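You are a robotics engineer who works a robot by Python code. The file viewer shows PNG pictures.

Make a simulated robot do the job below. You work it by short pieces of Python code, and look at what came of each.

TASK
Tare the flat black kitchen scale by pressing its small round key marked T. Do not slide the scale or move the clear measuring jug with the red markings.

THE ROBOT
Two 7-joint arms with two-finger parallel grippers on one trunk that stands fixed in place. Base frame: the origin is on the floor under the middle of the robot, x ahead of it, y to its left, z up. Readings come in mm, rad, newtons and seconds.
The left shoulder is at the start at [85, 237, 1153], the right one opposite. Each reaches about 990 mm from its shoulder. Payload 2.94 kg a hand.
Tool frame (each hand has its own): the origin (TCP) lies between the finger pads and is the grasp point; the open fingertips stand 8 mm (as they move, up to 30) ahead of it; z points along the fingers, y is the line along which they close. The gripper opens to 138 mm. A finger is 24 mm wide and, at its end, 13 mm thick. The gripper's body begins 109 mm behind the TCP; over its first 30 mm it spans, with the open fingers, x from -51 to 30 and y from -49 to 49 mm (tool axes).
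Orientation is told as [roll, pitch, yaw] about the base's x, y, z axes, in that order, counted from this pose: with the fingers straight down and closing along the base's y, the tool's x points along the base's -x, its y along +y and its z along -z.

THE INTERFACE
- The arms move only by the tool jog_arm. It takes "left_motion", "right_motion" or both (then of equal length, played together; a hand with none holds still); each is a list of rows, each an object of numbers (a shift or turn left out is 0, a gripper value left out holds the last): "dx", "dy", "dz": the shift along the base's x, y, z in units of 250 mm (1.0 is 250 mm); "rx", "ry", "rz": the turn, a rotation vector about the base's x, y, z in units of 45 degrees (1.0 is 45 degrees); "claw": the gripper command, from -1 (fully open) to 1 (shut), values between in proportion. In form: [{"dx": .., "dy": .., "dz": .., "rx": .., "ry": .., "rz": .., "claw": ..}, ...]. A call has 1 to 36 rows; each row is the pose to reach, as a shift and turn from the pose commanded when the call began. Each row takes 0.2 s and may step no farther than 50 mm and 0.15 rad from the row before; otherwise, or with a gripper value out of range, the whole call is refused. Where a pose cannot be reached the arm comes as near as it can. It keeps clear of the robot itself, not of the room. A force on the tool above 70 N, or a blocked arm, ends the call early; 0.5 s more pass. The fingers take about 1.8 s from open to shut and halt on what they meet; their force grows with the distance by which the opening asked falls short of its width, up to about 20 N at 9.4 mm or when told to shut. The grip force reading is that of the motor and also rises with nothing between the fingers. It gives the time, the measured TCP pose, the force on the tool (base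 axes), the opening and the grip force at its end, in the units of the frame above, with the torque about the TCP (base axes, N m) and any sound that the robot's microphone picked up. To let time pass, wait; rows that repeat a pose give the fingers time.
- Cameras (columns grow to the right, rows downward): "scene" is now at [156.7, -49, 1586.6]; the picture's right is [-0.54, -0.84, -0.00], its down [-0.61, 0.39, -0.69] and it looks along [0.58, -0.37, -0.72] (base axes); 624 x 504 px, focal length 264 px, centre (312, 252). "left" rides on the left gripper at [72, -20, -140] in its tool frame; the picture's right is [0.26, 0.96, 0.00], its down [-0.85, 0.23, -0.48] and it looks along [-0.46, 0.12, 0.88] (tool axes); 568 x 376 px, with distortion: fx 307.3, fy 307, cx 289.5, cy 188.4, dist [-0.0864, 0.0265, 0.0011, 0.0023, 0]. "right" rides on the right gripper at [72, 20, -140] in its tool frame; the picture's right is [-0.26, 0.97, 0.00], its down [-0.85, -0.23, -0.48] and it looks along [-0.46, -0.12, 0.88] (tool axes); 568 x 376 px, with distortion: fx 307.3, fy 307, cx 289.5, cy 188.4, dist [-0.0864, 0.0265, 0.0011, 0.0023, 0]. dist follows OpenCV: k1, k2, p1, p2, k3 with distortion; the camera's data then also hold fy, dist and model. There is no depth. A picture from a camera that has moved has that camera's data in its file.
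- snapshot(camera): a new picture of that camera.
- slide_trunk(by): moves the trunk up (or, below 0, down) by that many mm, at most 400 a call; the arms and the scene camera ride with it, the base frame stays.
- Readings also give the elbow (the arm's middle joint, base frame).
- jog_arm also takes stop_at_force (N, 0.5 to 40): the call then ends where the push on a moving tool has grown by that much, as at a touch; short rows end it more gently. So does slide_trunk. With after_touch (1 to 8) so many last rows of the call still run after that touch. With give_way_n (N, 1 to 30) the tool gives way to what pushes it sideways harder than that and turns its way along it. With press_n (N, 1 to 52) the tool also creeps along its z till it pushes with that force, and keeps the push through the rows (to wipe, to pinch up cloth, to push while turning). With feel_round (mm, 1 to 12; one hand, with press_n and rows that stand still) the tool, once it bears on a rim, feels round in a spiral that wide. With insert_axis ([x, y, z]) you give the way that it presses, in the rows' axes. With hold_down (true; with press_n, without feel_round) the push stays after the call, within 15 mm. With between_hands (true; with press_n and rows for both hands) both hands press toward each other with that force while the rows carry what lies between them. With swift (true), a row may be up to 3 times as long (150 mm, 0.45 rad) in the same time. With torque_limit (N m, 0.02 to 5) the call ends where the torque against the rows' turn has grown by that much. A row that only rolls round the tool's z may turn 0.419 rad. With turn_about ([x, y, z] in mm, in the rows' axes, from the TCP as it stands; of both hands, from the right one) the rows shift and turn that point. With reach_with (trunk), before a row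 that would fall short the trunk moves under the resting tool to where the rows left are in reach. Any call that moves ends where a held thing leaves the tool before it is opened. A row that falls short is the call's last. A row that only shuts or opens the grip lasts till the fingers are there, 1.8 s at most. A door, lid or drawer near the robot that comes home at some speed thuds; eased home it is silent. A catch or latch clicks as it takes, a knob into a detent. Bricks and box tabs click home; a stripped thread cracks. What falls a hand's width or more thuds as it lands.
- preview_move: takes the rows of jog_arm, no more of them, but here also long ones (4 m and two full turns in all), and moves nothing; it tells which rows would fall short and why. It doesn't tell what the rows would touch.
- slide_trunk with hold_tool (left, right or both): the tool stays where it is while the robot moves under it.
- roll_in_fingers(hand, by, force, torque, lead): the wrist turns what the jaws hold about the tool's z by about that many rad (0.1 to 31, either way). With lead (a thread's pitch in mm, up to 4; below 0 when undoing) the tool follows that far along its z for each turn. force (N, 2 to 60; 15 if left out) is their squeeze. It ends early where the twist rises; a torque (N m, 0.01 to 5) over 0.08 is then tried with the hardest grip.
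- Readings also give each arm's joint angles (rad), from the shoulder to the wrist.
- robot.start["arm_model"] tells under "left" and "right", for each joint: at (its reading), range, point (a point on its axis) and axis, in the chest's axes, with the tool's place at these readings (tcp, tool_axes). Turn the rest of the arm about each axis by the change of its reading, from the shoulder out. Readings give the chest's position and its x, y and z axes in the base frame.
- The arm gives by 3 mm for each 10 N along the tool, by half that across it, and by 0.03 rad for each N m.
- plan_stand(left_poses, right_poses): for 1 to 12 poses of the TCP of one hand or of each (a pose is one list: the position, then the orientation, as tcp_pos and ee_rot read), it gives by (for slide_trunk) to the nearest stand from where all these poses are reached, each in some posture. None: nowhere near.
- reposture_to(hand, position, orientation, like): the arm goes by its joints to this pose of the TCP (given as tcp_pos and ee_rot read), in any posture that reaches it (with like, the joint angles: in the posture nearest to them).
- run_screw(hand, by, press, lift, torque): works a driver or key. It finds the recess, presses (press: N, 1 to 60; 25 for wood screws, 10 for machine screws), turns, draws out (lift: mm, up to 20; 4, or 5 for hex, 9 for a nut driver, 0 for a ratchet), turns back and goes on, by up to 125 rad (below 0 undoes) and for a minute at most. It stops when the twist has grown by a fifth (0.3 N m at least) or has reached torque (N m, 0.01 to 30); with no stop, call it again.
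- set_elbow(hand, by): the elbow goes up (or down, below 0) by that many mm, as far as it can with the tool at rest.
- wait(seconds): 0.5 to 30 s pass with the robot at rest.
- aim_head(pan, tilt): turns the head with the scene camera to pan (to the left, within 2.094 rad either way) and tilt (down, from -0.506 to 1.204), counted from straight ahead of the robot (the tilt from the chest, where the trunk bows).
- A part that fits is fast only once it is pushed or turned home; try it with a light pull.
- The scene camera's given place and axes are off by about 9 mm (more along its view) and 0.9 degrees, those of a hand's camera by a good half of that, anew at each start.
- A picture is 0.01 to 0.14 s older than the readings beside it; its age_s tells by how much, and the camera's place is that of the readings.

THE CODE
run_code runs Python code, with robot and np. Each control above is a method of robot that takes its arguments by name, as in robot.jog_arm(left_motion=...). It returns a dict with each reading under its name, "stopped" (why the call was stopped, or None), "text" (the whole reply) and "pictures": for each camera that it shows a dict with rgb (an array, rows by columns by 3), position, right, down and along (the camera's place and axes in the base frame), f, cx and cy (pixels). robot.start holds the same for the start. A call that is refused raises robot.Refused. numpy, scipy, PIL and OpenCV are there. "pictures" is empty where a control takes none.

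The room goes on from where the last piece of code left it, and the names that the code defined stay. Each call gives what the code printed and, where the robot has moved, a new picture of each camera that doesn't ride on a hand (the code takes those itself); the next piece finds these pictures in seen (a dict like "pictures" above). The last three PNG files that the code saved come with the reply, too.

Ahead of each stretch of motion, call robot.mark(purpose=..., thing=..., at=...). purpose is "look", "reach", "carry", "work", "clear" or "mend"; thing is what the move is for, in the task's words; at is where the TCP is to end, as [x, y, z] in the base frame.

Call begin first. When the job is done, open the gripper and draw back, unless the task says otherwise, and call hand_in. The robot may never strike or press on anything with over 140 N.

Request:
begin()

```text
The code runs in /workdir/runs/start0.
t: 0.0
left_tcp_pos: [580.4, -101.1, 1300.7]
left_ee_rot: [-0.001, 0.001, 0.001]
left_ft_force: [0.3, -1.1, -0.3]
left_torque: [0.0, -0.01, 0.0]
left_width: 138.2
left_grip_force: 0.1
left_joint angles: [2.471, 0.286, -1.382, 0.644, 2.196, -2.011, 1.033]
left_elbow: [344.6, 116.1, 1396.1]
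right_tcp_pos: [360.9, -550.7, 1117.0]
right_ee_rot: [-0.001, -0.001, 0.0]
right_ft_force: [-0.4, -0.2, 0.0]
right_torque: [0.03, 0.01, 0.0]
right_width: 138.3
right_grip_force: 0.1
right_joint angles: [-0.768, 1.709, 1.468, 1.988, 2.028, -2.011, 0.49]
right_elbow: [45.1, -611.8, 1215.4]
trunk travel left (down, up): [-291.0, 443.0]
chest position: [45.9, 0.4, 1119.0]
chest axes: [[0.9916, 0.0003, -0.1293], [-0.0002, 1.0, 0.0005], [0.1293, -0.0005, 0.9916]]
head pan, tilt: [-0.572, 0.81]
at 0 s; pictures: scene
```

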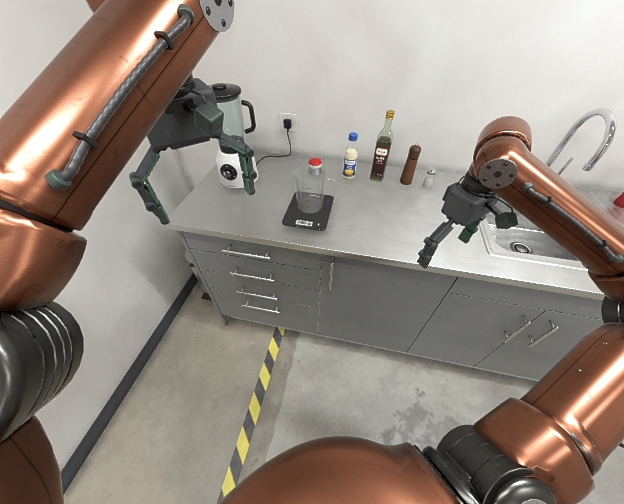

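```python
from PIL import Image
import cv2
print(robot.start.keys())
pics={}
for c in ['scene','left','right']:
    r=robot.snapshot(camera=c)
    p=r['pictures'][c]; pics[c]=p
    print(c,{k:v for k,v in p.items() if k!='rgb'})
Image.fromarray(pics['scene']['rgb']).crop((250,140,370,250)).resize((960,880),Image.LANCZOS).save('s.png')
Image.fromarray(pics['left']['rgb']).resize((1136,752),Image.LANCZOS).save('l.png')
Image.fromarray(pics['right']['rgb']).resize((1136,752),Image.LANCZOS).save('r.png')
print(robot.start['arm_model'])
```

```text
dict_keys(['stopped', 'text', 't', 'left_tcp_pos', 'left_ee_rot', 'left_ft_force', 'left_torque', 'left_width', 'left_grip_force', 'left_joint angles', 'left_elbow', 'right_tcp_pos', 'right_ee_rot', 'right_ft_force', 'right_torque', 'right_width', 'right_grip_force', 'right_joint angles', 'right_elbow', 'trunk travel left (down, up)', 'chest position', 'chest axes', 'head pan, tilt', 'pictures', 'arm_model'])
scene {'position': array([ 156.7,  -49. , 1586.6]), 'right': array([-5.416e-01, -8.406e-01, -3.000e-04]), 'down': array([-0.609 ,  0.3926, -0.6892]), 'along': array([ 0.5794, -0.3731, -0.7246]), 'f': 263.7, 'cx': 312.0, 'cy': 252.0, 'age_s': 0.025}
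left {'position': array([ 509.6, -119.2, 1441.2]), 'right': array([-2.625e-01,  9.650e-01, -1.000e-04]), 'down': array([0.8479, 0.2308, 0.4773]), 'along': array([ 0.4605,  0.1252, -0.8788]), 'f': 307.3, 'cx': 289.5, 'cy': 188.4, 'fy': 307.0, 'dist': array([-0.0864,  0.0265,  0.0011,  0.0023,  0.    ]), 'model': 'radial', 'age_s': 0.039}
right {'position': array([ 288.3, -533.2, 1258.6]), 'right': array([0.2606, 0.9655, 0.0013]), 'down': array([ 0.8499, -0.2301,  0.474 ]), 'along': array([ 0.4579, -0.1223, -0.8806]), 'f': 307.3, 'cx': 289.5, 'cy': 188.4, 'fy': 307.0, 'dist': array([-0.0864,  0.0265,  0.0011,  0.0023,  0.    ]), 'model': 'radial', 'age_s': 0.035}
{'left': {'at': [2.47121, 0.28641, -1.38317, 0.64333, 2.19545, -2.0101, 1.03358], 'range': [[-1.15192, 2.96706], [-0.40143, 2.56563], [-2.56563, 2.56563], [0.03491, 2.51327], [-2.86234, 2.86234], [-2.00713, 2.00713], [-3.00197, 3.00197]], 'point': [[19.7, 175.5, 0.0], [33.2, 237.9, 37.2], [103.0, 210.5, 120.9], [260.8, 115.8, 310.1], [321.2, 49.8, 382.4], [472.0, -99.3, 503.1], [479.1, -99.3, 448.6]], 'axis': [[0.0, -0.9555, -0.2951], [-0.7838, -0.1832, 0.5934], [-0.6209, 0.2442, -0.7448], [0.7685, 0.0024, -0.6399], [-0.4042, 0.777, -0.4826], [-0.8518, -0.512, -0.111], [-0.1298, 0.001, 0.9915]], 'slides': [False, False, False, False, False, False, False], 'tcp': [505.4, -99.5, 248.3], 'tool_axes': [[-0.9915, -0.0002, -0.1298], [-0.0001, 1.0, -0.001], [0.1298, -0.001, -0.9915]]}, 'right': {'at': [-0.76847, 1.7085, 1.468, 1.98706, 2.0286, -2.0101, 0.48974], 'range': [[-1.15192, 2.96706], [-0.40143, 2.56563], [-2.56563, 2.56563], [0.03491, 2.51327], [-2.86234, 2.86234], [-2.00713, 2.00713], [-3.00197, 3.00197]], 'point': [[19.6, -174.4, 0.2], [4.5, -246.5, 6.1], [-8.2, -356.3, 26.4], [-13.7, -611.2, 94.6], [74.2, -592.0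, 166.3], [277.9, -549.5, 293.6], [285.1, -549.6, 239.0]], 'axis': [[-0.0001, -0.9552, 0.296], [-0.7191, 0.2058, 0.6637], [-0.1125, -0.977, 0.1811], [-0.645, 0.2104, 0.7347], [0.7368, 0.4263, 0.5248], [0.467, -0.8822, 0.061], [0.1292, -0.0002, -0.9916]], 'slides': [False, False, False, False, False, False, False], 'tcp': [311.2, -549.6, 38.7], 'tool_axes': [[-0.9916, -0.0005, -0.1292], [-0.0005, 1.0, -0.0002], [0.1292, -0.0002, -0.9916]]}}
at 0 s; pictures: s.png, l.png, r.png
```

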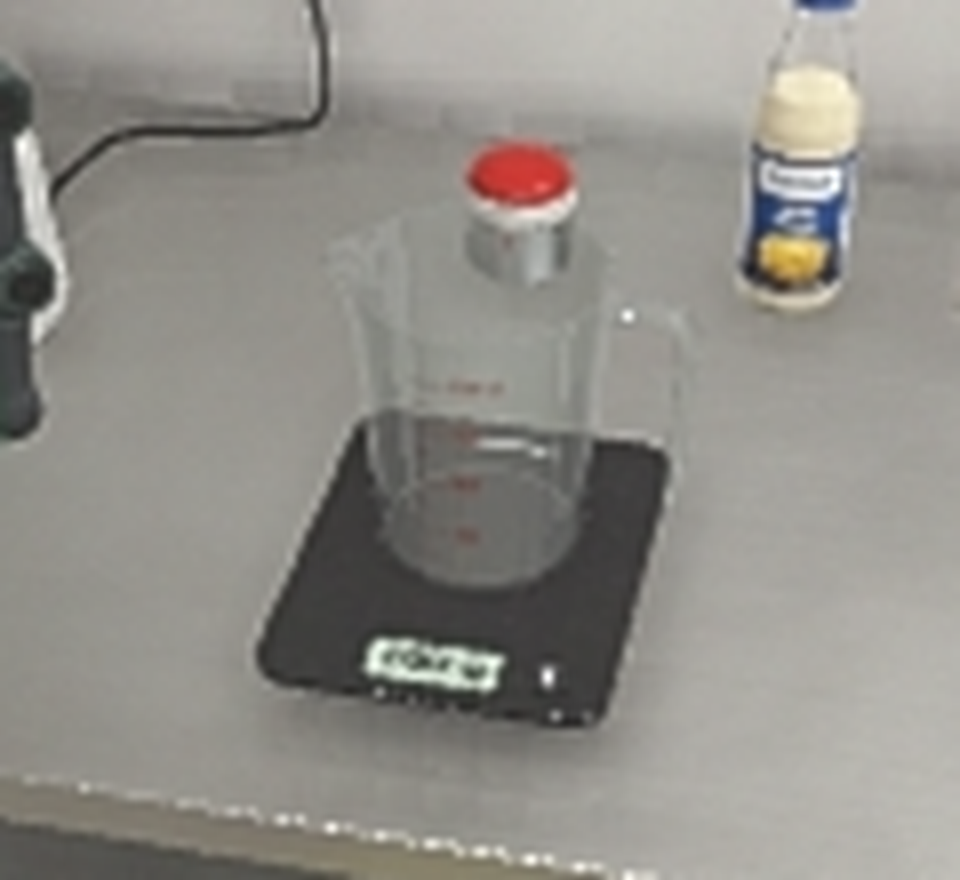

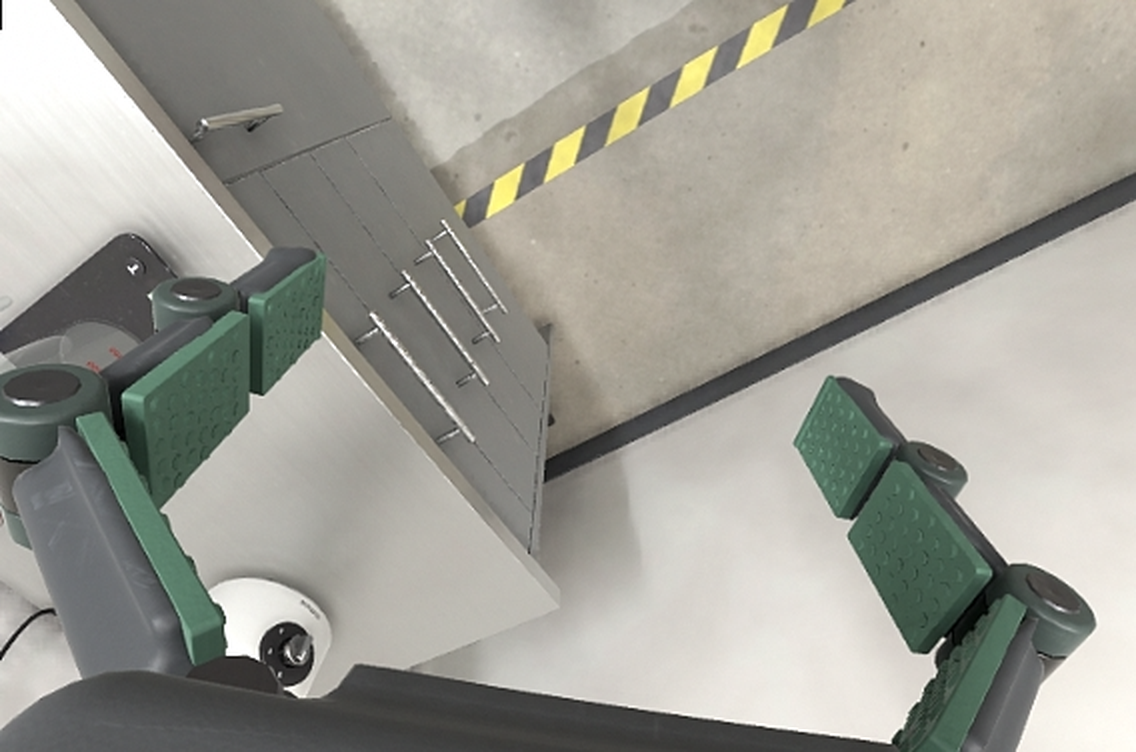

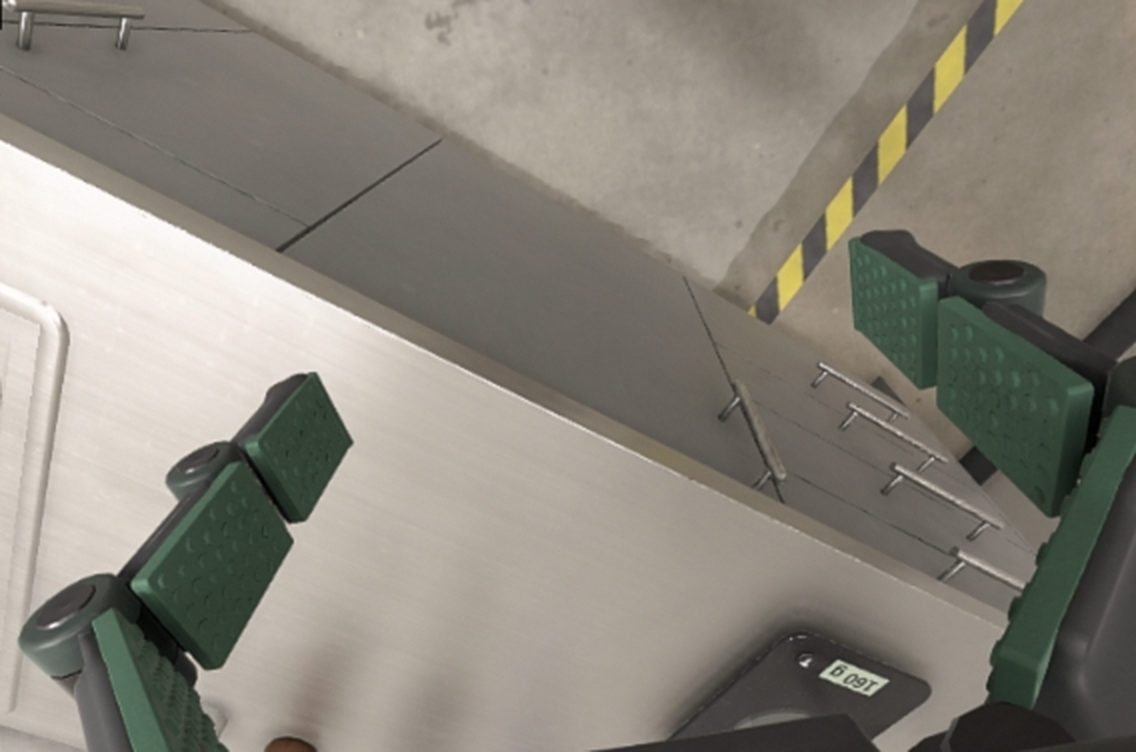

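```python
def ray(p,u,v):
    if 'dist' in p:
        K=np.array([[p['f'],0,p['cx']],[0,p['fy'],p['cy']],[0,0,1]])
        x,y=cv2.undistortPoints(np.array([[[u,v]]],float),K,np.array(p['dist']))[0,0]
    else:
        x=(u-p['cx'])/p['f']; y=(v-p['cy'])/p['f']
    d=np.array(p['along'])+x*np.array(p['right'])+y*np.array(p['down'])
    return np.array(p['position'],float), d/np.linalg.norm(d)
def tri(rs):
    A=np.zeros((3,3));b=np.zeros(3)
    for o,d in rs:
        M=np.eye(3)-np.outer(d,d);A+=M;b+=M@o
    X=np.linalg.solve(A,b)
    return X,[round(float(np.linalg.norm(np.cross(X-o,d))),1) for o,d in rs]
def onz(p,u,v,z):
    o,d=ray(p,u,v); return o+d*(z-o[2])/d[2]
def proj(p,X):
    q=np.array(X,float)-p['position']; c=np.array([q@p['right'],q@p['down'],q@p['along']])
    if 'dist' in p:
        K=np.array([[p['f'],0,p['cx']],[0,p['fy'],p['cy']],[0,0,1]])
        return cv2.projectPoints(c[None],np.zeros(3),np.zeros(3),K,np.array(p['dist']))[0][0,0]
    return np.array([p['cx']+p['f']*c[0]/c[2],p['cy']+p['f']*c[1]/c[2]])
rs=[ray(pics['scene'],318.2,224.2),ray(pics['left'],67.7,133.2),ray(pics['right'],402.7,330.2)]
print(tri(rs),tri(rs[1:]),tri(rs[:2]),tri(rs[::2]))
K0=tri(rs)[0]
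for n,(u,v) in dict(fl=(255,675),fr=(605,725),br=(672,450),bl=(365,410),jugfront=(480,588),jl=(380,530),jr=(585,540)).items():
    print(n,onz(pics['scene'],250+u/8,140+v/8,K0[2]).round())
Image.fromarray(pics['left']['rgb']).crop((0,100,120,220)).resize((960,960),Image.BICUBIC).save('l.png')
Image.fromarray(pics['right']['rgb']).crop((340,296,480,376)).resize((1120,640),Image.BICUBIC).save('r.png')
```

```text
(array([ 773.37734545, -468.45775116,  934.78989387]), [13.6, 7.7, 6.9]) (array([ 775.3698532 , -465.64942735,  925.33592183]), [0.1, 0.1]) (array([ 763.72196741, -458.62735645,  953.58562674]), [10.0, 10.0]) (array([ 768.23351163, -470.60144467,  941.51062069]), [9.8, 9.8])
fl [ 861. -367.  935.]
fr [ 742. -486.  935.]
br [ 903. -641.  935.]
bl [1025. -523.  935.]
jugfront [ 859. -492.  935.]
jl [ 927. -475.  935.]
jr [ 863. -558.  935.]
at 0 s; pictures: l.png, r.png
```

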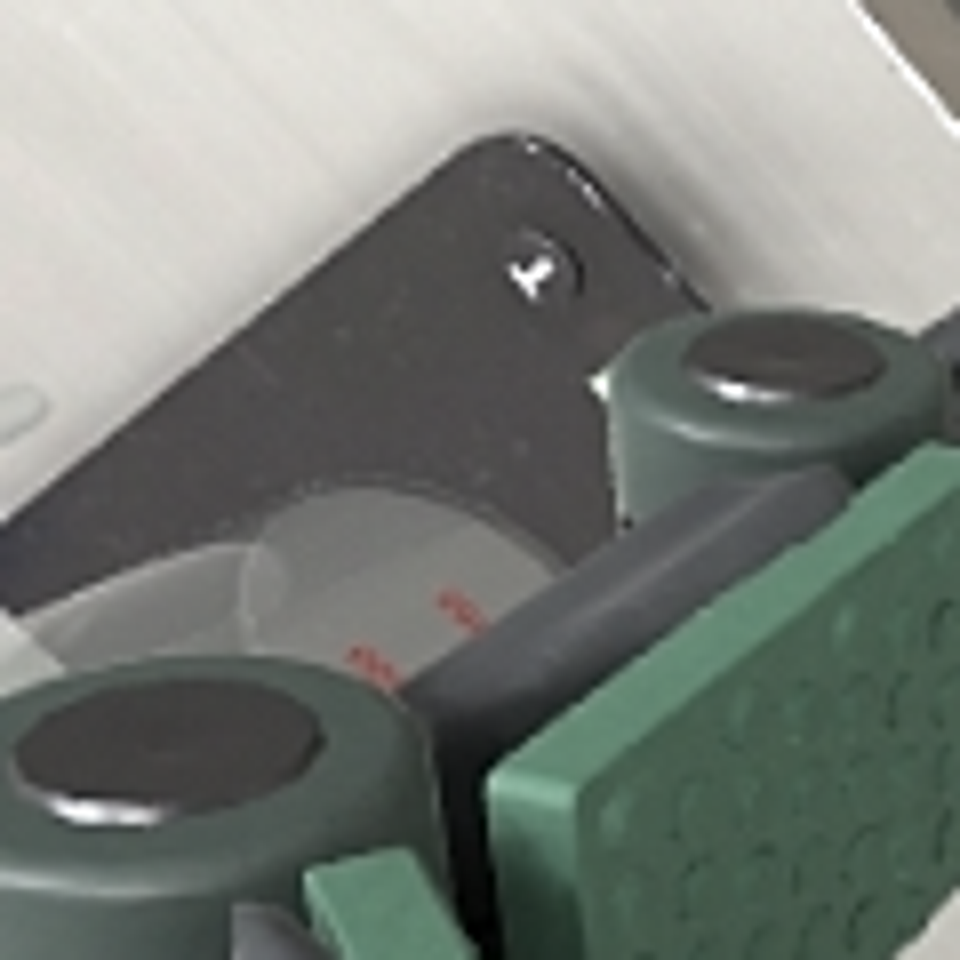

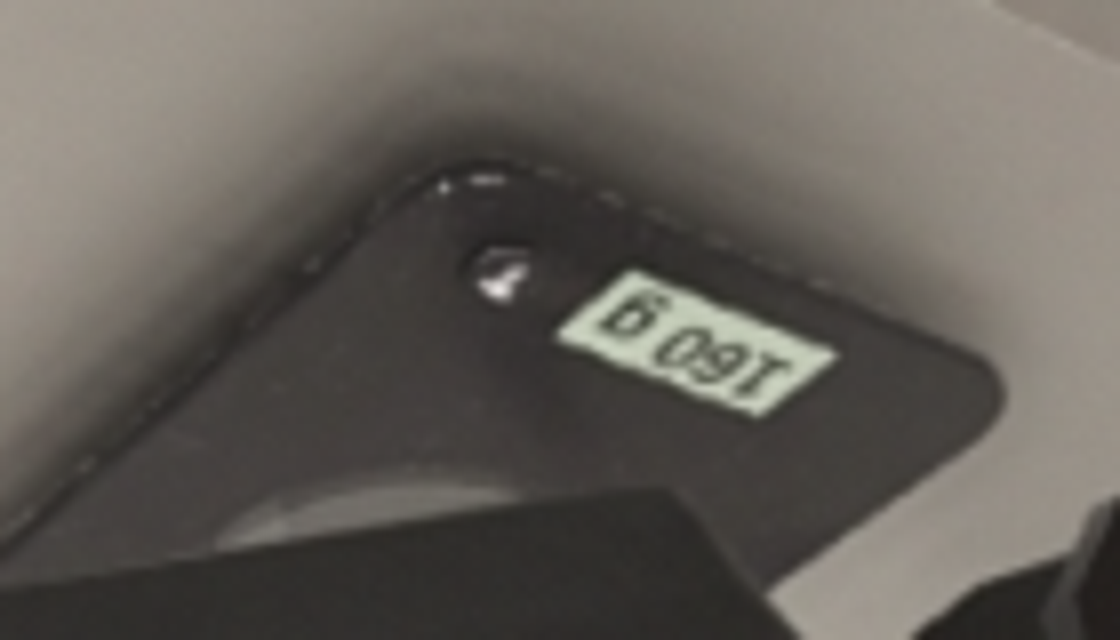

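```python
from scipy.spatial.transform import Rotation as Rot
S=pics['scene']
ks=onz(S,318.2,224.2,926); print('key by scene',ks)
K1=tri([ray(pics['left'],66.2,133.8),ray(pics['right'],402.4,330.6)])[0]; print(K1)
jb=onz(S,310,206.2,924); print('jug base',jb,jb-ks)
for z in (1040,1060,1080,1100):
    print(z,onz(S,310,172.5,z)-ks, np.linalg.norm(onz(S,294.5,171,z)-onz(S,326,174,z))/2)
R0=np.diag([-1.,1,-1])
def Rof(e): return Rot.from_euler('xyz',e).as_matrix()@R0
def rows_to(p0,e0,p1,e1,n,claw0=None,claw1=None,arc=0):
    rv=Rot.from_matrix(Rof(e1)@Rof(e0).T).as_rotvec()
    out=[]
    for i in range(1,n+1):
        t=i/n; s=t*t*(3-2*t)
        d=(np.array(p1)-np.array(p0))*s+np.array([0,0,arc*4*s*(1-s)])
        r=dict(dx=d[0]/250,dy=d[1]/250,dz=d[2]/250,rx=rv[0]*s/(np.pi/4),ry=rv[1]*s/(np.pi/4),rz=rv[2]*s/(np.pi/4))
        if claw1 is not None: r['claw']=claw0+(claw1-claw0)*min(1,t*1.4)
        out.append({k:float(v) for k,v in r.items()})
    return out
E=[0,-0.35,-0.40]; R=Rof(E)
P1=K1+np.array([0,0,60])-30*R[:,2]-8*R[:,0]
print(P1,R)
rows=rows_to(robot.start['right_tcp_pos'],robot.start['right_ee_rot'],P1,E,16,-1,1,arc=20)
print(robot.preview_move(right_motion=rows)['text'])
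```

```text
key by scene [ 795.93928668 -489.01468645  926.        ]
[ 775.88710873 -466.85498138  926.52525708]
jug base [ 911.73405888 -525.40066783  924.        ] [115.7947722  -36.38598138  -2.        ]
1040 [172.07357784 -73.02347286 114.        ] 64.29255689668736
1060 [142.38777965 -54.25149483 134.        ] 61.94010329636955
1080 [112.70198146 -35.47951681 154.        ] 59.58764969605161
1100 [ 83.01618327 -16.70753879 174.        ] 57.23519609573371
[ 773.33397138 -465.77553223 1017.44962093] [[-8.65219565e-01  3.89418342e-01  3.15829795e-01]
 [ 3.65808965e-01  9.21060994e-01 -1.33530696e-01]
 [-3.42897807e-01 -1.38777878e-17 -9.39372713e-01]]
right hand would fall short: row 14, 15, 16 (row 14: joint 1, 2 at its end (1 is at the shoulder); short by 8.0 mm and 0.0 rad; another posture of the arm reaches the last pose; with reach_with the robot looks for a place from which the rows are in reach)
at 0 s; pictures: scene
```

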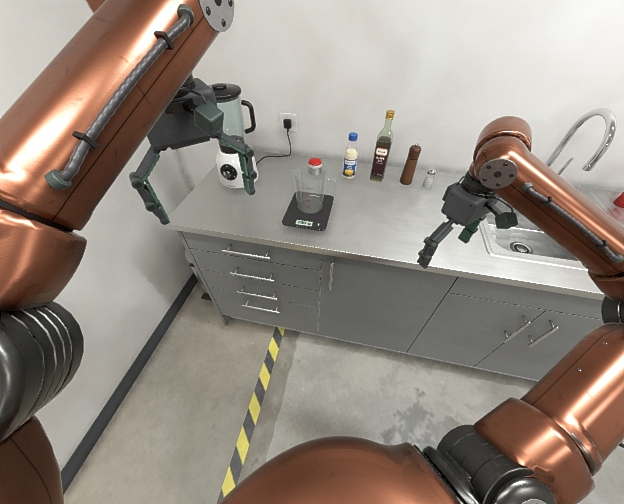

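```python
st=robot.start
for pitch in (-0.25,-0.35,-0.5,-0.6):
  for yaw in (-0.6,-0.3,0,0.3):
    E=[0,pitch,yaw]; R=Rof(E)
    P1=K1+np.array([0,0,60])-30*R[:,2]-8*R[:,0]
    rows=rows_to(st['right_tcp_pos'],st['right_ee_rot'],P1,E,16,-1,1,arc=20)
    for k in (1,2,3):
        r=dict(rows[15]); r['dz']-=k*26/250; rows.append(r)
    print(pitch,yaw,robot.preview_move(right_motion=rows)['text'][:170])
```

```text
-0.25 -0.6 right hand would fall short: row 13, 14, 15, 16, 17, 18, 19 (row 13: joint 1, 2 at its end (1 is at the shoulder); short by 21.0 mm and 0.035 rad; another posture of the 
-0.25 -0.3 right hand would fall short: row 13, 14, 15, 16, 17, 18, 19 (row 13: joint 1, 2 at its end (1 is at the shoulder); short by 13.0 mm and 0.0 rad; another posture of the ar
-0.25 0 right hand would fall short: row 13, 14, 15, 16, 17, 18, 19 (row 13: joint 1, 2 at its end (1 is at the shoulder); short by 11.0 mm and 0.0 rad; another posture of the ar
-0.25 0.3 right hand would fall short: row 13, 14, 15, 16, 17, 18, 19 (row 13: joint 1, 2 at its end (1 is at the shoulder); short by 14.0 mm and 0.017 rad; another posture of the 
-0.35 -0.6 right hand would fall short: row 14, 15, 16, 17, 18, 19 (row 14: joint 1, 2 at its end (1 is at the shoulder); short by 21.0 mm and 0.035 rad; another posture of the arm 
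-0.35 -0.3 right hand would fall short: row 14, 15, 16, 17, 18, 19 (row 14: joint 1, 2 at its end (1 is at the shoulder); short by 4.0 mm and 0.0 rad; another posture of the arm rea
-0.35 0 right hand would fall short: row 15, 16, 17, 18, 19 (row 15: joint 1, 2 at its end (1 is at the shoulder); short by 13.0 mm and 0.0 rad; another posture of the arm reache
-0.35 0.3 right hand would fall short: row 14, 15, 16, 17, 18, 19 (row 14: joint 1, 2 at its end (1 is at the shoulder); short by 5.0 mm and 0.0 rad; another posture of the arm rea
-0.5 -0.6 right hand would fall short: row 16, 17, 18, 19 (row 16: joint 1, 2 at its end (1 is at the shoulder); short by 7.0 mm and 0.017 rad; another posture of the arm reaches t
-0.5 -0.3 every row is in reach
-0.5 0 every row is in reach
-0.5 0.3 every row is in reach
-0.6 -0.6 right hand would fall short: row 19 (row 19: joint 1, 2 at its end (1 is at the shoulder); short by 26.0 mm and 0.0 rad; another posture of the arm reaches the last pose;
-0.6 -0.3 every row is in reach
-0.6 0 every row is in reach
-0.6 0.3 every row is in reach
at 0 s; pictures: scene
```

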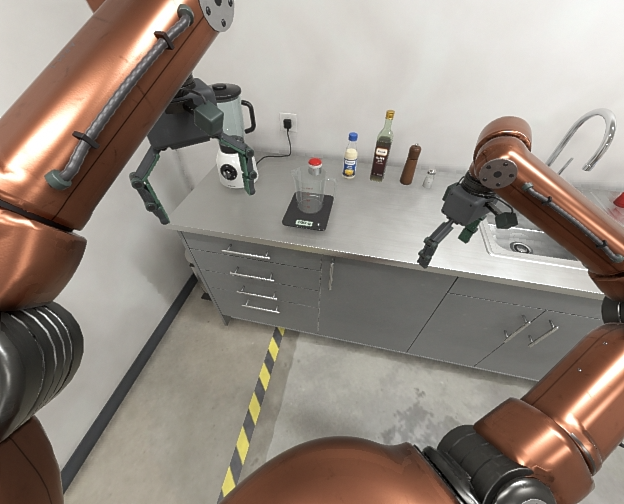

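```python
E=[0,-0.54,-0.1]; R=Rof(E)
P1=K1+np.array([0,0,55])-30*R[:,2]-8*R[:,0]
rows=rows_to(st['right_tcp_pos'],st['right_ee_rot'],P1,E,16,-1,1,arc=20)
chk=list(rows)
for k in (1,2,3):
    r=dict(rows[15]); r['dz']-=k*27/250; chk.append(r)
tx=robot.preview_move(right_motion=chk)['text']; print(tx)
if tx.startswith('every row'):
    robot.mark(purpose='reach',thing="the scale's round key marked T",at=[float(x) for x in P1])
    res=robot.jog_arm(right_motion=rows); print(P1,res['text'])
    p2={c:robot.snapshot(camera=c)['pictures'][c] for c in ('left','right')}
    Image.fromarray(p2['left']['rgb']).crop((0,40,160,200)).resize((960,960),Image.BICUBIC).save('l.png')
    Image.fromarray(p2['right']['rgb']).resize((1136,752),Image.LANCZOS).save('r.png')
    print(proj(p2['right'],K1),proj(p2['left'],K1))
```

```text
every row is in reach
[ 767.36747482 -466.00016671 1011.36960546] t: 4.5
left_tcp_pos: [580.0, -101.0, 1300.3]
left_ee_rot: [-0.001, 0.001, 0.001]
left_ft_force: [-0.5, 0.5, 0.2]
left_torque: [0.0, -0.06, 0.01]
left_width: 138.2
left_grip_force: 0.1
left_joint angles: [2.47, 0.29, -1.382, 0.651, 2.197, -2.009, 1.037]
left_elbow: [347.1, 116.5, 1391.7]
right_tcp_pos: [766.6, -465.5, 1013.3]
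right_ee_rot: [0.004, -0.539, -0.101]
right_ft_force: [-0.5, 1.0, 0.1]
right_torque: [-0.02, 0.01, -0.03]
right_width: 0.1
right_grip_force: 14.7
right_joint angles: [-1.009, 2.487, 0.997, 1.433, 1.817, -0.824, 0.616]
right_elbow: [283.0, -491.1, 1293.2]
right joints allow a turn about the tool's z of: [2.443, -3.665]
trunk travel left (down, up): [-291.0, 443.0]
chest position: [45.9, 0.5, 1119.2]
chest axes: [[0.9916, 0.0001, -0.1292], [0.0, 1.0, 0.0004], [0.1292, -0.0004, 0.9916]]
head pan, tilt: [-0.572, 0.81]
[278.87200188  87.3655228 ] [ 66.31188273 133.86932218]
at 4 s; pictures: scene, l.png, r.png
```

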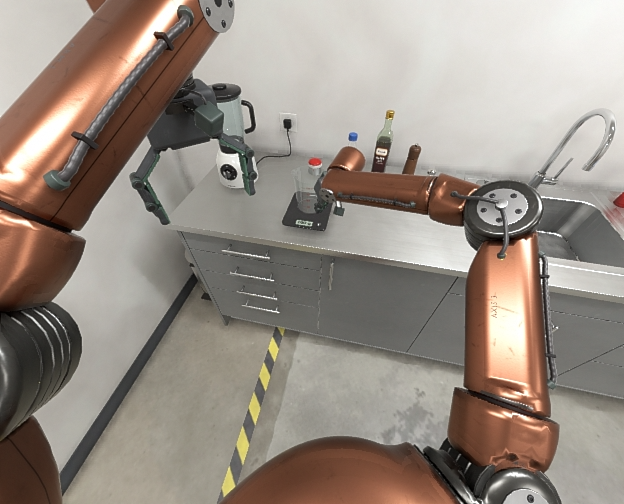

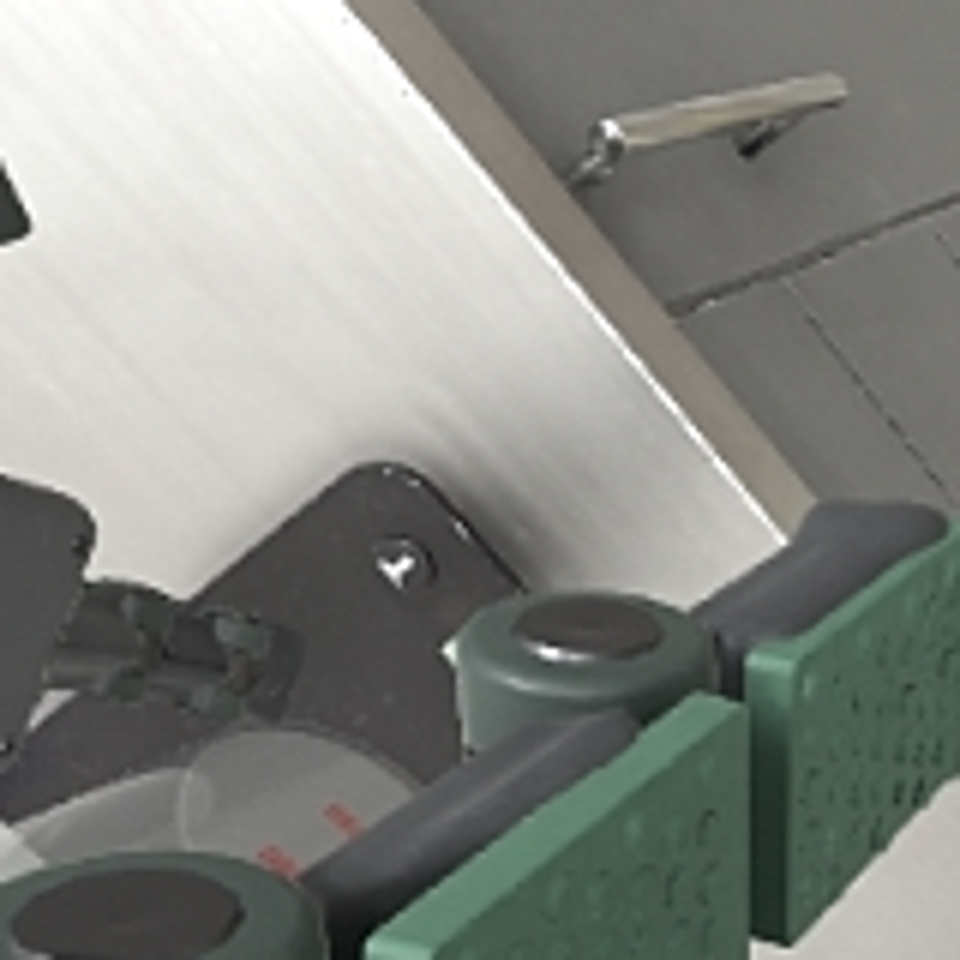

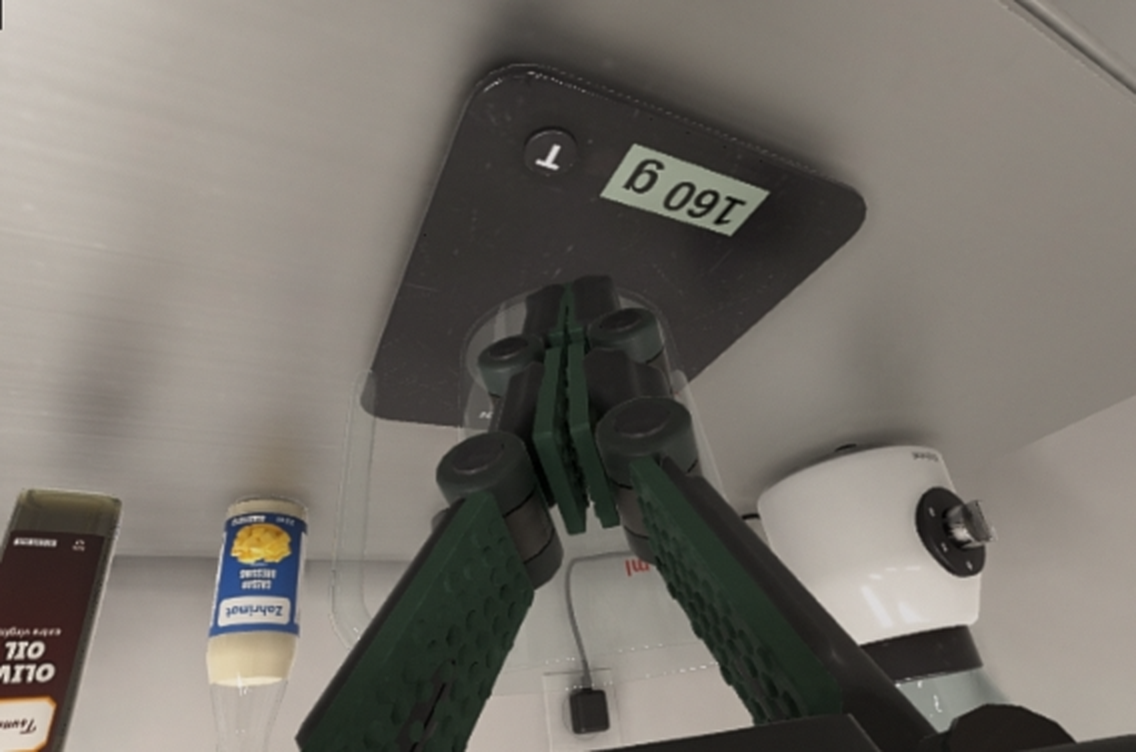

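```python
def crop(p,box,s,name,g=0.6):
    a=(255*(p['rgb']/255.)**g).astype(np.uint8)
    Image.fromarray(a).crop(box).resize(((box[2]-box[0])*s,(box[3]-box[1])*s),Image.BICUBIC).save(name)
crop(p2['right'],(230,50,350,190),8,'r.png')
crop(p2['left'],(10,110,90,175),12,'l.png')
rs=[ray(pics['left'],66.0,133.8),ray(pics['right'],402.4,330.6),ray(p2['right'],274.7,77.5)]
print(tri(rs),tri(rs[1:]),tri(rs[::2]))
Rm=Rof(res['right_ee_rot']);Pm=np.array(res['right_tcp_pos'])
print('cam in tool',Rm.T@(p2['right']['position']-Pm))
for uv in [(284,141),(270,143),(303,138)]:
    o,d=ray(p2['right'],*uv); o=Rm.T@(o-Pm); d=Rm.T@d
    for x in (9,12): print(uv,(o+d*(x-o[0])/d[0]).round(1))
# display corners
A=[(340+632/8,296+267/8),(340+840/8,296+354/8),(340+763/8,296+418/8),(340+554/8,296+337/8)]
B=[(634/2,143/2),(770/2,192/2),(732/2,236/2),(600/2,196/2)]
for a,b in zip(A,B): print(tri([ray(pics['right'],a[0]-.5,a[1]-.5),ray(p2['right'],b[0]-.5,b[1]-.5)]))
```

```text
(array([ 773.0773982 , -466.99948476,  925.99988414]), [3.4, 1.4, 4.7]) (array([ 762.84361968, -466.72688824,  933.32462284]), [1.7, 1.7]) (array([ 776.16761404, -469.47415902,  920.09242669]), [3.8, 3.8])
cam in tool [  72.24003881   17.29132442 -141.12989369]
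(284, 141) [ 9. -4. 45.]
(284, 141) [12.  -3.  36.2]
(270, 143) [  9.  -13.5  48.2]
(270, 143) [ 12.  -12.1  39.2]
(303, 138) [ 9.   8.3 41.6]
(303, 138) [12.   8.8 32.9]
(array([ 771.18557996, -439.74832731,  930.64384816]), [1.2, 1.2])
(array([ 809.22755001, -398.42118297,  934.75734882]), [1.1, 1.1])
(array([ 828.19085818, -414.70666208,  933.69041873]), [1.4, 1.4])
(array([ 788.42970679, -457.16579859,  931.11060919]), [1.7, 1.7])
at 4 s; pictures: r.png, l.png
```

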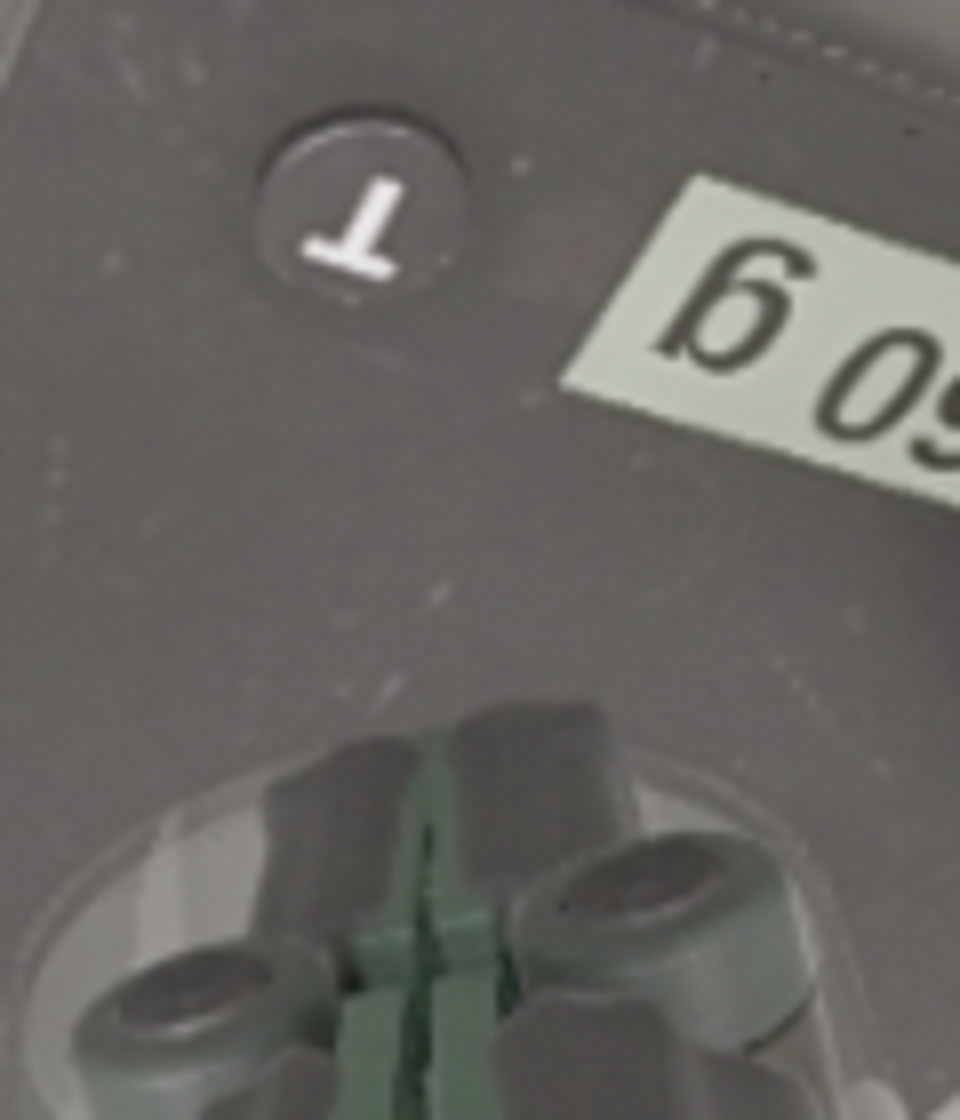

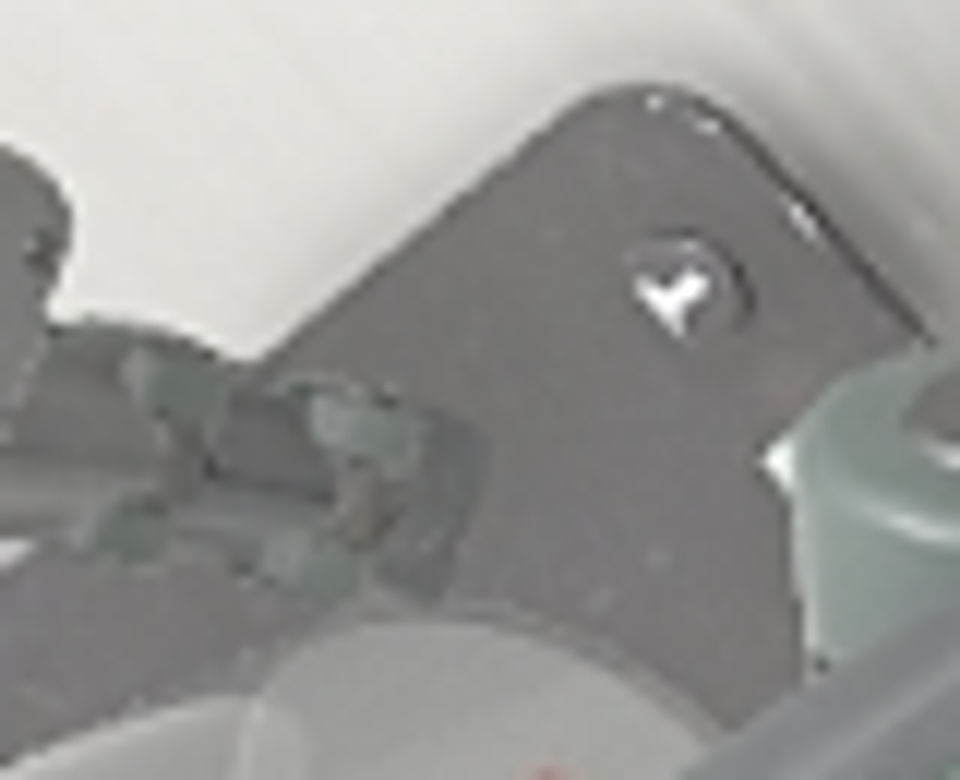

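```python
from scipy.optimize import least_squares
Rs0=Rof(st['right_ee_rot']);Ps0=np.array(st['right_tcp_pos'])
Rl0=Rof(st['left_ee_rot']);Pl0=np.array(st['left_tcp_pos'])
for p,Rr,Pp in ((pics['right'],Rs0,Ps0),(p2['right'],Rm,Pm),(pics['left'],Rl0,Pl0)):
    print((Rr.T@(p['position']-Pp)).round(1),[(Rr.T@p[k]).round(3) for k in('right','down','along')])
def adj(p,x):
    C=np.c_[p['right'],p['down'],p['along']]
    C2=C@Rot.from_rotvec(x[3:6]).as_matrix()
    q=dict(p); q['position']=p['position']+C@x[:3]; q['right'],q['down'],q['along']=C2.T
    return q
h=lambda u,v:np.array([u/2-.5,v/2-.5])
extra=[]
def resid(x):
    xr,xl,xs=x[:6],x[6:12],x[12:18]; K=x[18:21]; cx,cy,cz,a,w,hh=x[21:27]; fx,fz=x[27:29]
    r=[xr[:3]/3,xr[3:]/0.006,xl[:3]/3,xl[3:]/0.006,xs[:3]/7,xs[3:]/0.012,[(K[2]-cz-2)/1,(fx-11.5)/1,(fz-8)/1.5]]
    r0,r1,l0,s0=adj(pics['right'],xr),adj(p2['right'],xr),adj(pics['left'],xl),adj(S,xs)
    e1=np.array([np.cos(a),np.sin(a),0]);e2=np.array([np.sin(a),-np.cos(a),0]);c=np.array([cx,cy,cz])
    D=[c-e1*w-e2*hh,c+e1*w-e2*hh,c+e1*w+e2*hh,c-e1*w+e2*hh]
    for d,a_,b_ in zip(D,A,B):
        r+=[(proj(r0,d)-(np.array(a_)-.5))/1.0,(proj(r1,d)-(np.array(b_)-.5))/.5]
    r+=[(proj(l0,D[3])-[73.0,147.8])/.7,(proj(s0,c)-[303.8,222.5])/.7]
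    r+=[(proj(r0,K)-[402.5,330.2])/1.0,(proj(r1,K)-[274.9,76.4])/.5,(proj(l0,K)-[66.2,133.6])/.7,(proj(s0,K)-[318,224.1])/.7]
    for cam,obs in ((r0,{(1,-1):(316,373),(-1,-1):(353,440),(1,1):(850,240),(-1,1):(853,315)}),):
        for (sx,sy),uv in obs.items(): r.append((proj(cam,Ps0+Rs0@[sx*fx,sy*69.1,fz])-h(*uv))/1.5)
    for (sx,sy),uv in {(1,-1):(325,252),(-1,-1):(322,327),(1,1):(829,377),(-1,1):(794,442)}.items():
        r.append((proj(l0,Pl0+Rl0@[sx*fx,sy*69.1,fz])-h(*uv))/1.5)
    for p,kuv,duv in extra:
        q=adj(p,xr)
        if kuv is not None: r.append((proj(q,K)-kuv)/.5)
        for d,uv in zip(D,duv): r.append((proj(q,d)-uv)/.5)
    return np.concatenate([np.ravel(i) for i in r])
x0=np.r_[np.zeros(18),K1,800,-428,928,0.8,28,12,11.5,8]
sol=least_squares(resid,x0,x_scale='jac'); x=sol.x
np.set_printoptions(suppress=True,precision=3)
print(sol.cost,x[:6],x[6:12],x[12:18],x[18:],sep='\n'); print(np.sqrt(np.diag(np.linalg.inv(sol.jac.T@sol.jac)))[18:21]); print(sol.fun.round(1))
q=adj(p2['right'],x[:6])
for uv in [(283.8,141),(263,148),(304.5,138)]:
    o,d=ray(q,*uv); o=Rm.T@(o-Pm); d=Rm.T@d
    for xx in (9,12): print(uv,(o+d*(xx-o[0])/d[0]).round(1))
ql=adj(p2['left'],x[6:12])
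for z in (20,25,30):
    print(z,[((proj(ql,Pm+Rm@[sx,sy,z])+.5-[10,110])*12).round() for sx,sy in((12,10),(-12,10),(12,-10))])
```

```text
[  72.5   17.4 -141.7] [array([-0.261,  0.965, -0.002]), array([-0.85 , -0.231, -0.473]), array([-0.457, -0.121,  0.881])]
[  72.2   17.3 -141.1] [array([-0.261,  0.965,  0.003]), array([-0.849, -0.228, -0.477]), array([-0.46 , -0.127,  0.879])]
[  71.   -18.2 -140.4] [array([ 0.262,  0.965, -0.001]), array([-0.848,  0.229, -0.478]), array([-0.462,  0.126,  0.878])]
11.041421601832937
[ 1.241  3.089  8.852 -0.003  0.004  0.002]
[-1.22   0.949 -1.141  0.003  0.003  0.001]
[-1.617  4.761  0.083 -0.014 -0.005 -0.   ]
[ 774.432 -466.66   927.135  814.69  -426.646  925.059    0.78    31.092
   12.34    10.832    6.975]
[2.705 0.849 3.617]
[ 0.4  1.   3.  -0.5  0.6  0.3 -0.4  0.3 -0.4  0.5  0.4  0.2 -0.2  0.7
  0.  -1.2 -0.4 -0.   0.1 -0.7 -0.7  0.   0.4 -0.   0.3  0.2  0.1  0.6
  0.2 -0.1 -0.2 -0.6 -0.5 -0.  -0.1 -0.1 -0.  -0.  -0.1 -0.4  0.   0.
 -0.2 -0.   0.1  0.3 -0.2  0.3  0.2  0.9 -0.1  0.  -0.6 -0.8 -0.6  0.1
  1.3  0.3  0.2 -0.8  0.5 -0.3  0.2  0.6 -0.6]
(283.8, 141) [ 9.  -1.7 28.8]
(283.8, 141) [12.  -0.7 20. ]
(263, 148) [  9.  -13.7  26.1]
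(263, 148) [ 12.  -12.   17.5]
(304.5, 138) [ 9.  10.1 25. ]
(304.5, 138) [12.  10.5 16.5]
20 [array([467., 413.]), array([404., 580.]), array([321., 365.])]
25 [array([488., 419.]), array([426., 584.]), array([343., 371.])]
30 [array([509., 424.]), array([448., 588.]), array([366., 378.])]
at 4 s; pictures: none, as the robot has not moved
```

```python
d=np.array([1.5,-1.0,-41.])
P2=P1+d
robot.mark(purpose='reach',thing="the scale's round key marked T",at=[float(v) for v in P2])
res3=robot.jog_arm(right_motion=rows_to(P1,E,P2,E,5)); print(P2,res3['text'])
p3={c:robot.snapshot(camera=c)['pictures'][c] for c in ('left','right')}
crop(p3['right'],(240,80,430,190),6,'r.png')
crop(p3['left'],(10,110,90,175),12,'l.png')
```

```text
[ 768.867 -467.     970.37 ] t: 6.1
left_tcp_pos: [580.0, -101.0, 1300.4]
left_ee_rot: [-0.001, 0.001, 0.001]
left_ft_force: [0.5, -0.5, 0.2]
left_torque: [0.01, 0.0, 0.0]
left_width: 138.2
left_grip_force: 0.0
left_joint angles: [2.471, 0.29, -1.382, 0.651, 2.197, -2.009, 1.037]
left_elbow: [347.1, 116.5, 1391.7]
right_tcp_pos: [766.3, -467.5, 972.6]
right_ee_rot: [0.004, -0.539, -0.101]
right_ft_force: [0.5, 0.8, 0.1]
right_torque: [-0.03, 0.0, -0.01]
right_width: 0.1
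right_grip_force: 14.4
right_joint angles: [-1.061, 2.503, 0.96, 1.457, 1.777, -0.733, 0.665]
right_elbow: [293.2, -489.1, 1281.9]
right joints allow a turn about the tool's z of: [2.269, -3.665]
trunk travel left (down, up): [-291.0, 443.0]
chest position: [45.9, 0.4, 1119.2]
chest axes: [[0.9916, 0.0, -0.1292], [0.0, 1.0, 0.0004], [0.1292, -0.0004, 0.9916]]
head pan, tilt: [-0.572, 0.81]
at 6 s; pictures: scene, r.png, l.png
```

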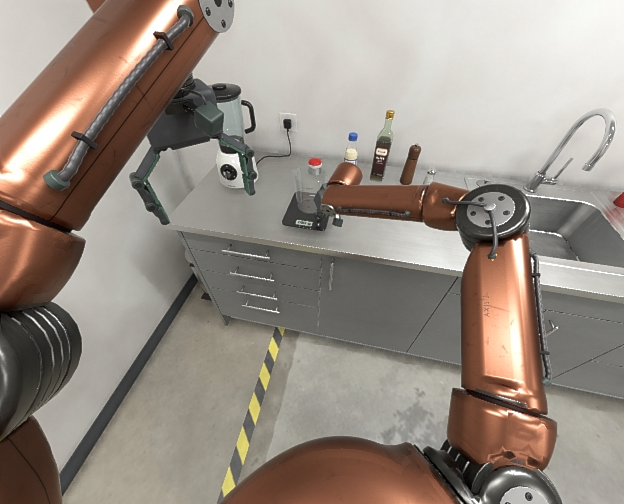

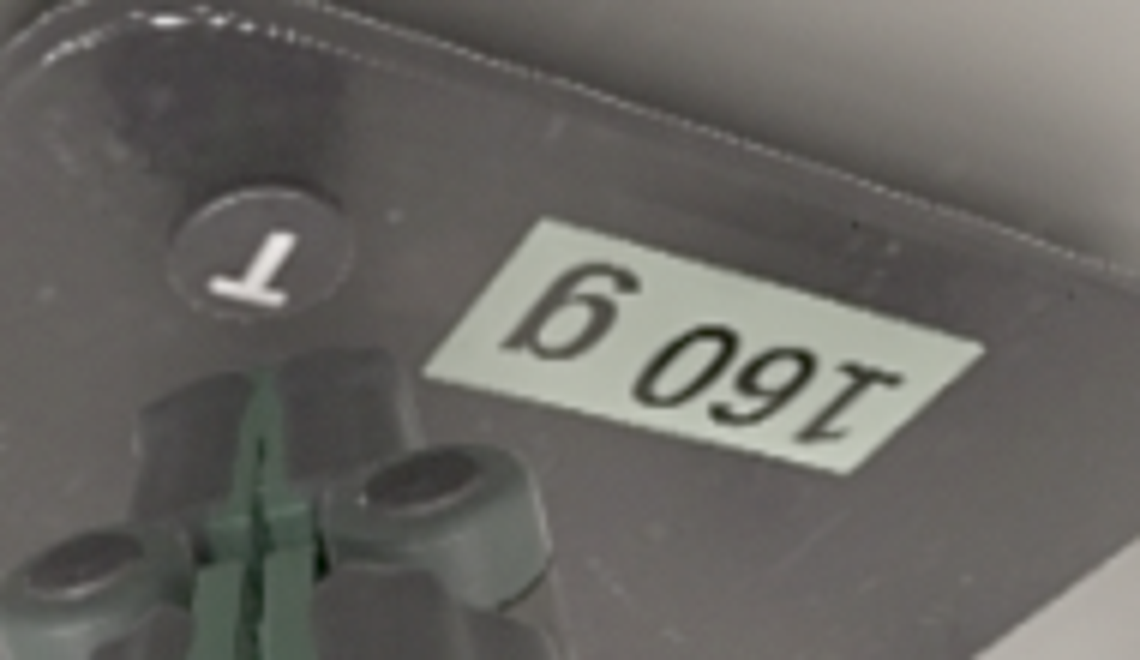

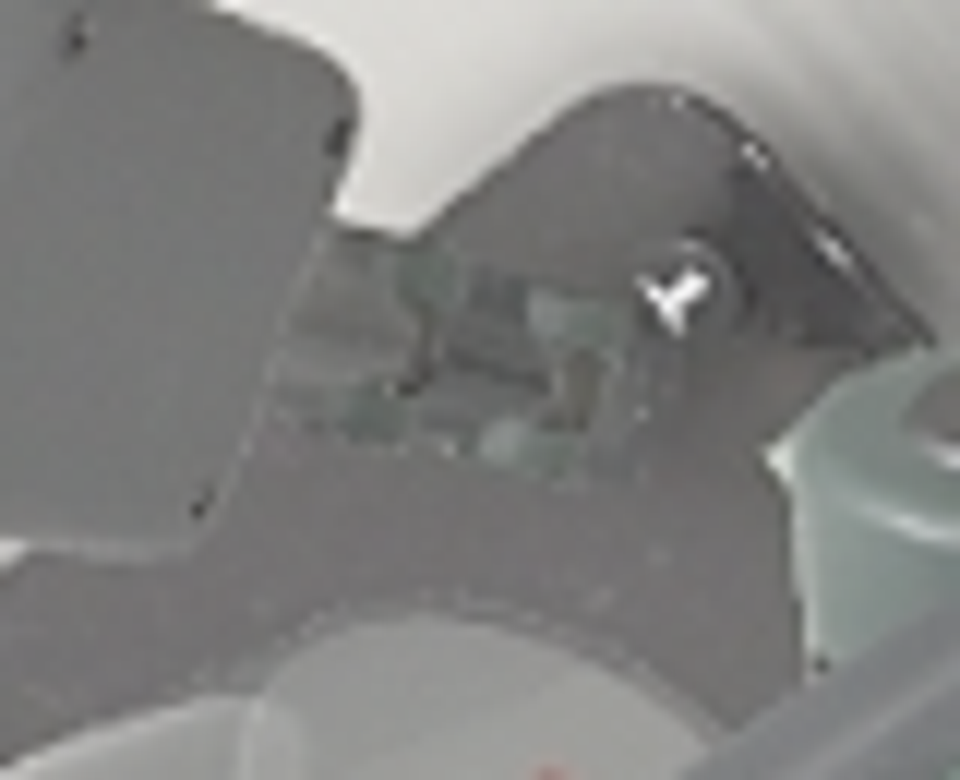

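```python
f6=lambda u,v:np.array([240+u/6-.5,80+v/6-.5])
k3=f6(260,256); B3=[f6(541,218),f6(988,347),f6(848,476),f6(421,374)]
extra[:]=[(p3['right'],k3,B3)]
sol=least_squares(resid,x,x_scale='jac'); x=sol.x; print(sol.cost,x[:6],x[18:])
R3=Rof(res3['right_ee_rot']);P3=np.array(res3['right_tcp_pos'])
for nm,xr in (('fit',x[:6]),('half',x[:6]/2),('raw',np.zeros(6))):
    a,b=adj(p2['right'],xr),adj(p3['right'],xr)
    Kk=tri([ray(a,274.9,76.4),ray(b,*k3)]); print(nm,Kk,[tri([ray(a,u[0]-.5,u[1]-.5),ray(b,*v)])[0][2].round(1) for u,v in zip(B,B3)])
    o,d=ray(b,283.6,141); o=R3.T@(o-P3); d=R3.T@d
    for z in (22,26,30):
        t=o+d*(z-o[2])/d[2]; print('  tip',t,'key-tip',Kk[0]-(P3+R3@t))
print(robot.preview_move(right_motion=[dict(dx=4/250,dz=-12/250),dict(dx=4/250,dz=-24/250),dict(dx=4/250,dz=-32/250)])['text'])
```

```text
27.997628650246824 [-1.57   4.053  8.817  0.003  0.018  0.012] [ 771.422 -464.581  930.586  811.137 -425.029  929.029    0.779   30.897
   12.051   10.841    7.057]
fit (array([ 773.162, -464.991,  928.592]), [0.5, 0.5]) [np.float64(929.5), np.float64(931.5), np.float64(930.7), np.float64(929.0)]
  tip [12.222  2.569 22.   ] key-tip [  5.801  -0.054 -18.863]
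  tip [10.86   2.198 26.   ] key-tip [  2.63    0.624 -16.128]
  tip [ 9.498  1.827 30.   ] key-tip [ -0.54    1.302 -13.393]
half (array([ 768.308, -464.791,  929.309]), [0.7, 0.7]) [np.float64(930.3), np.float64(932.0), np.float64(931.1), np.float64(929.7)]
  tip [14.928  2.388 22.   ] key-tip [  3.275   0.092 -16.757]
  tip [13.569  1.975 26.   ] key-tip [  0.112   0.811 -14.02 ]
  tip [12.211  1.561 30.   ] key-tip [ -3.051   1.531 -11.282]
raw (array([ 763.439, -464.587,  930.052]), [0.9, 0.9]) [np.float64(931.0), np.float64(932.4), np.float64(931.6), np.float64(930.4)]
  tip [17.631  2.142 22.   ] key-tip [  0.739   0.307 -14.624]
  tip [16.277  1.686 26.   ] key-tip [ -2.417   1.069 -11.885]
  tip [14.922  1.23  30.   ] key-tip [-5.573  1.831 -9.146]
every row is in reach
at 6 s; pictures: scene
```

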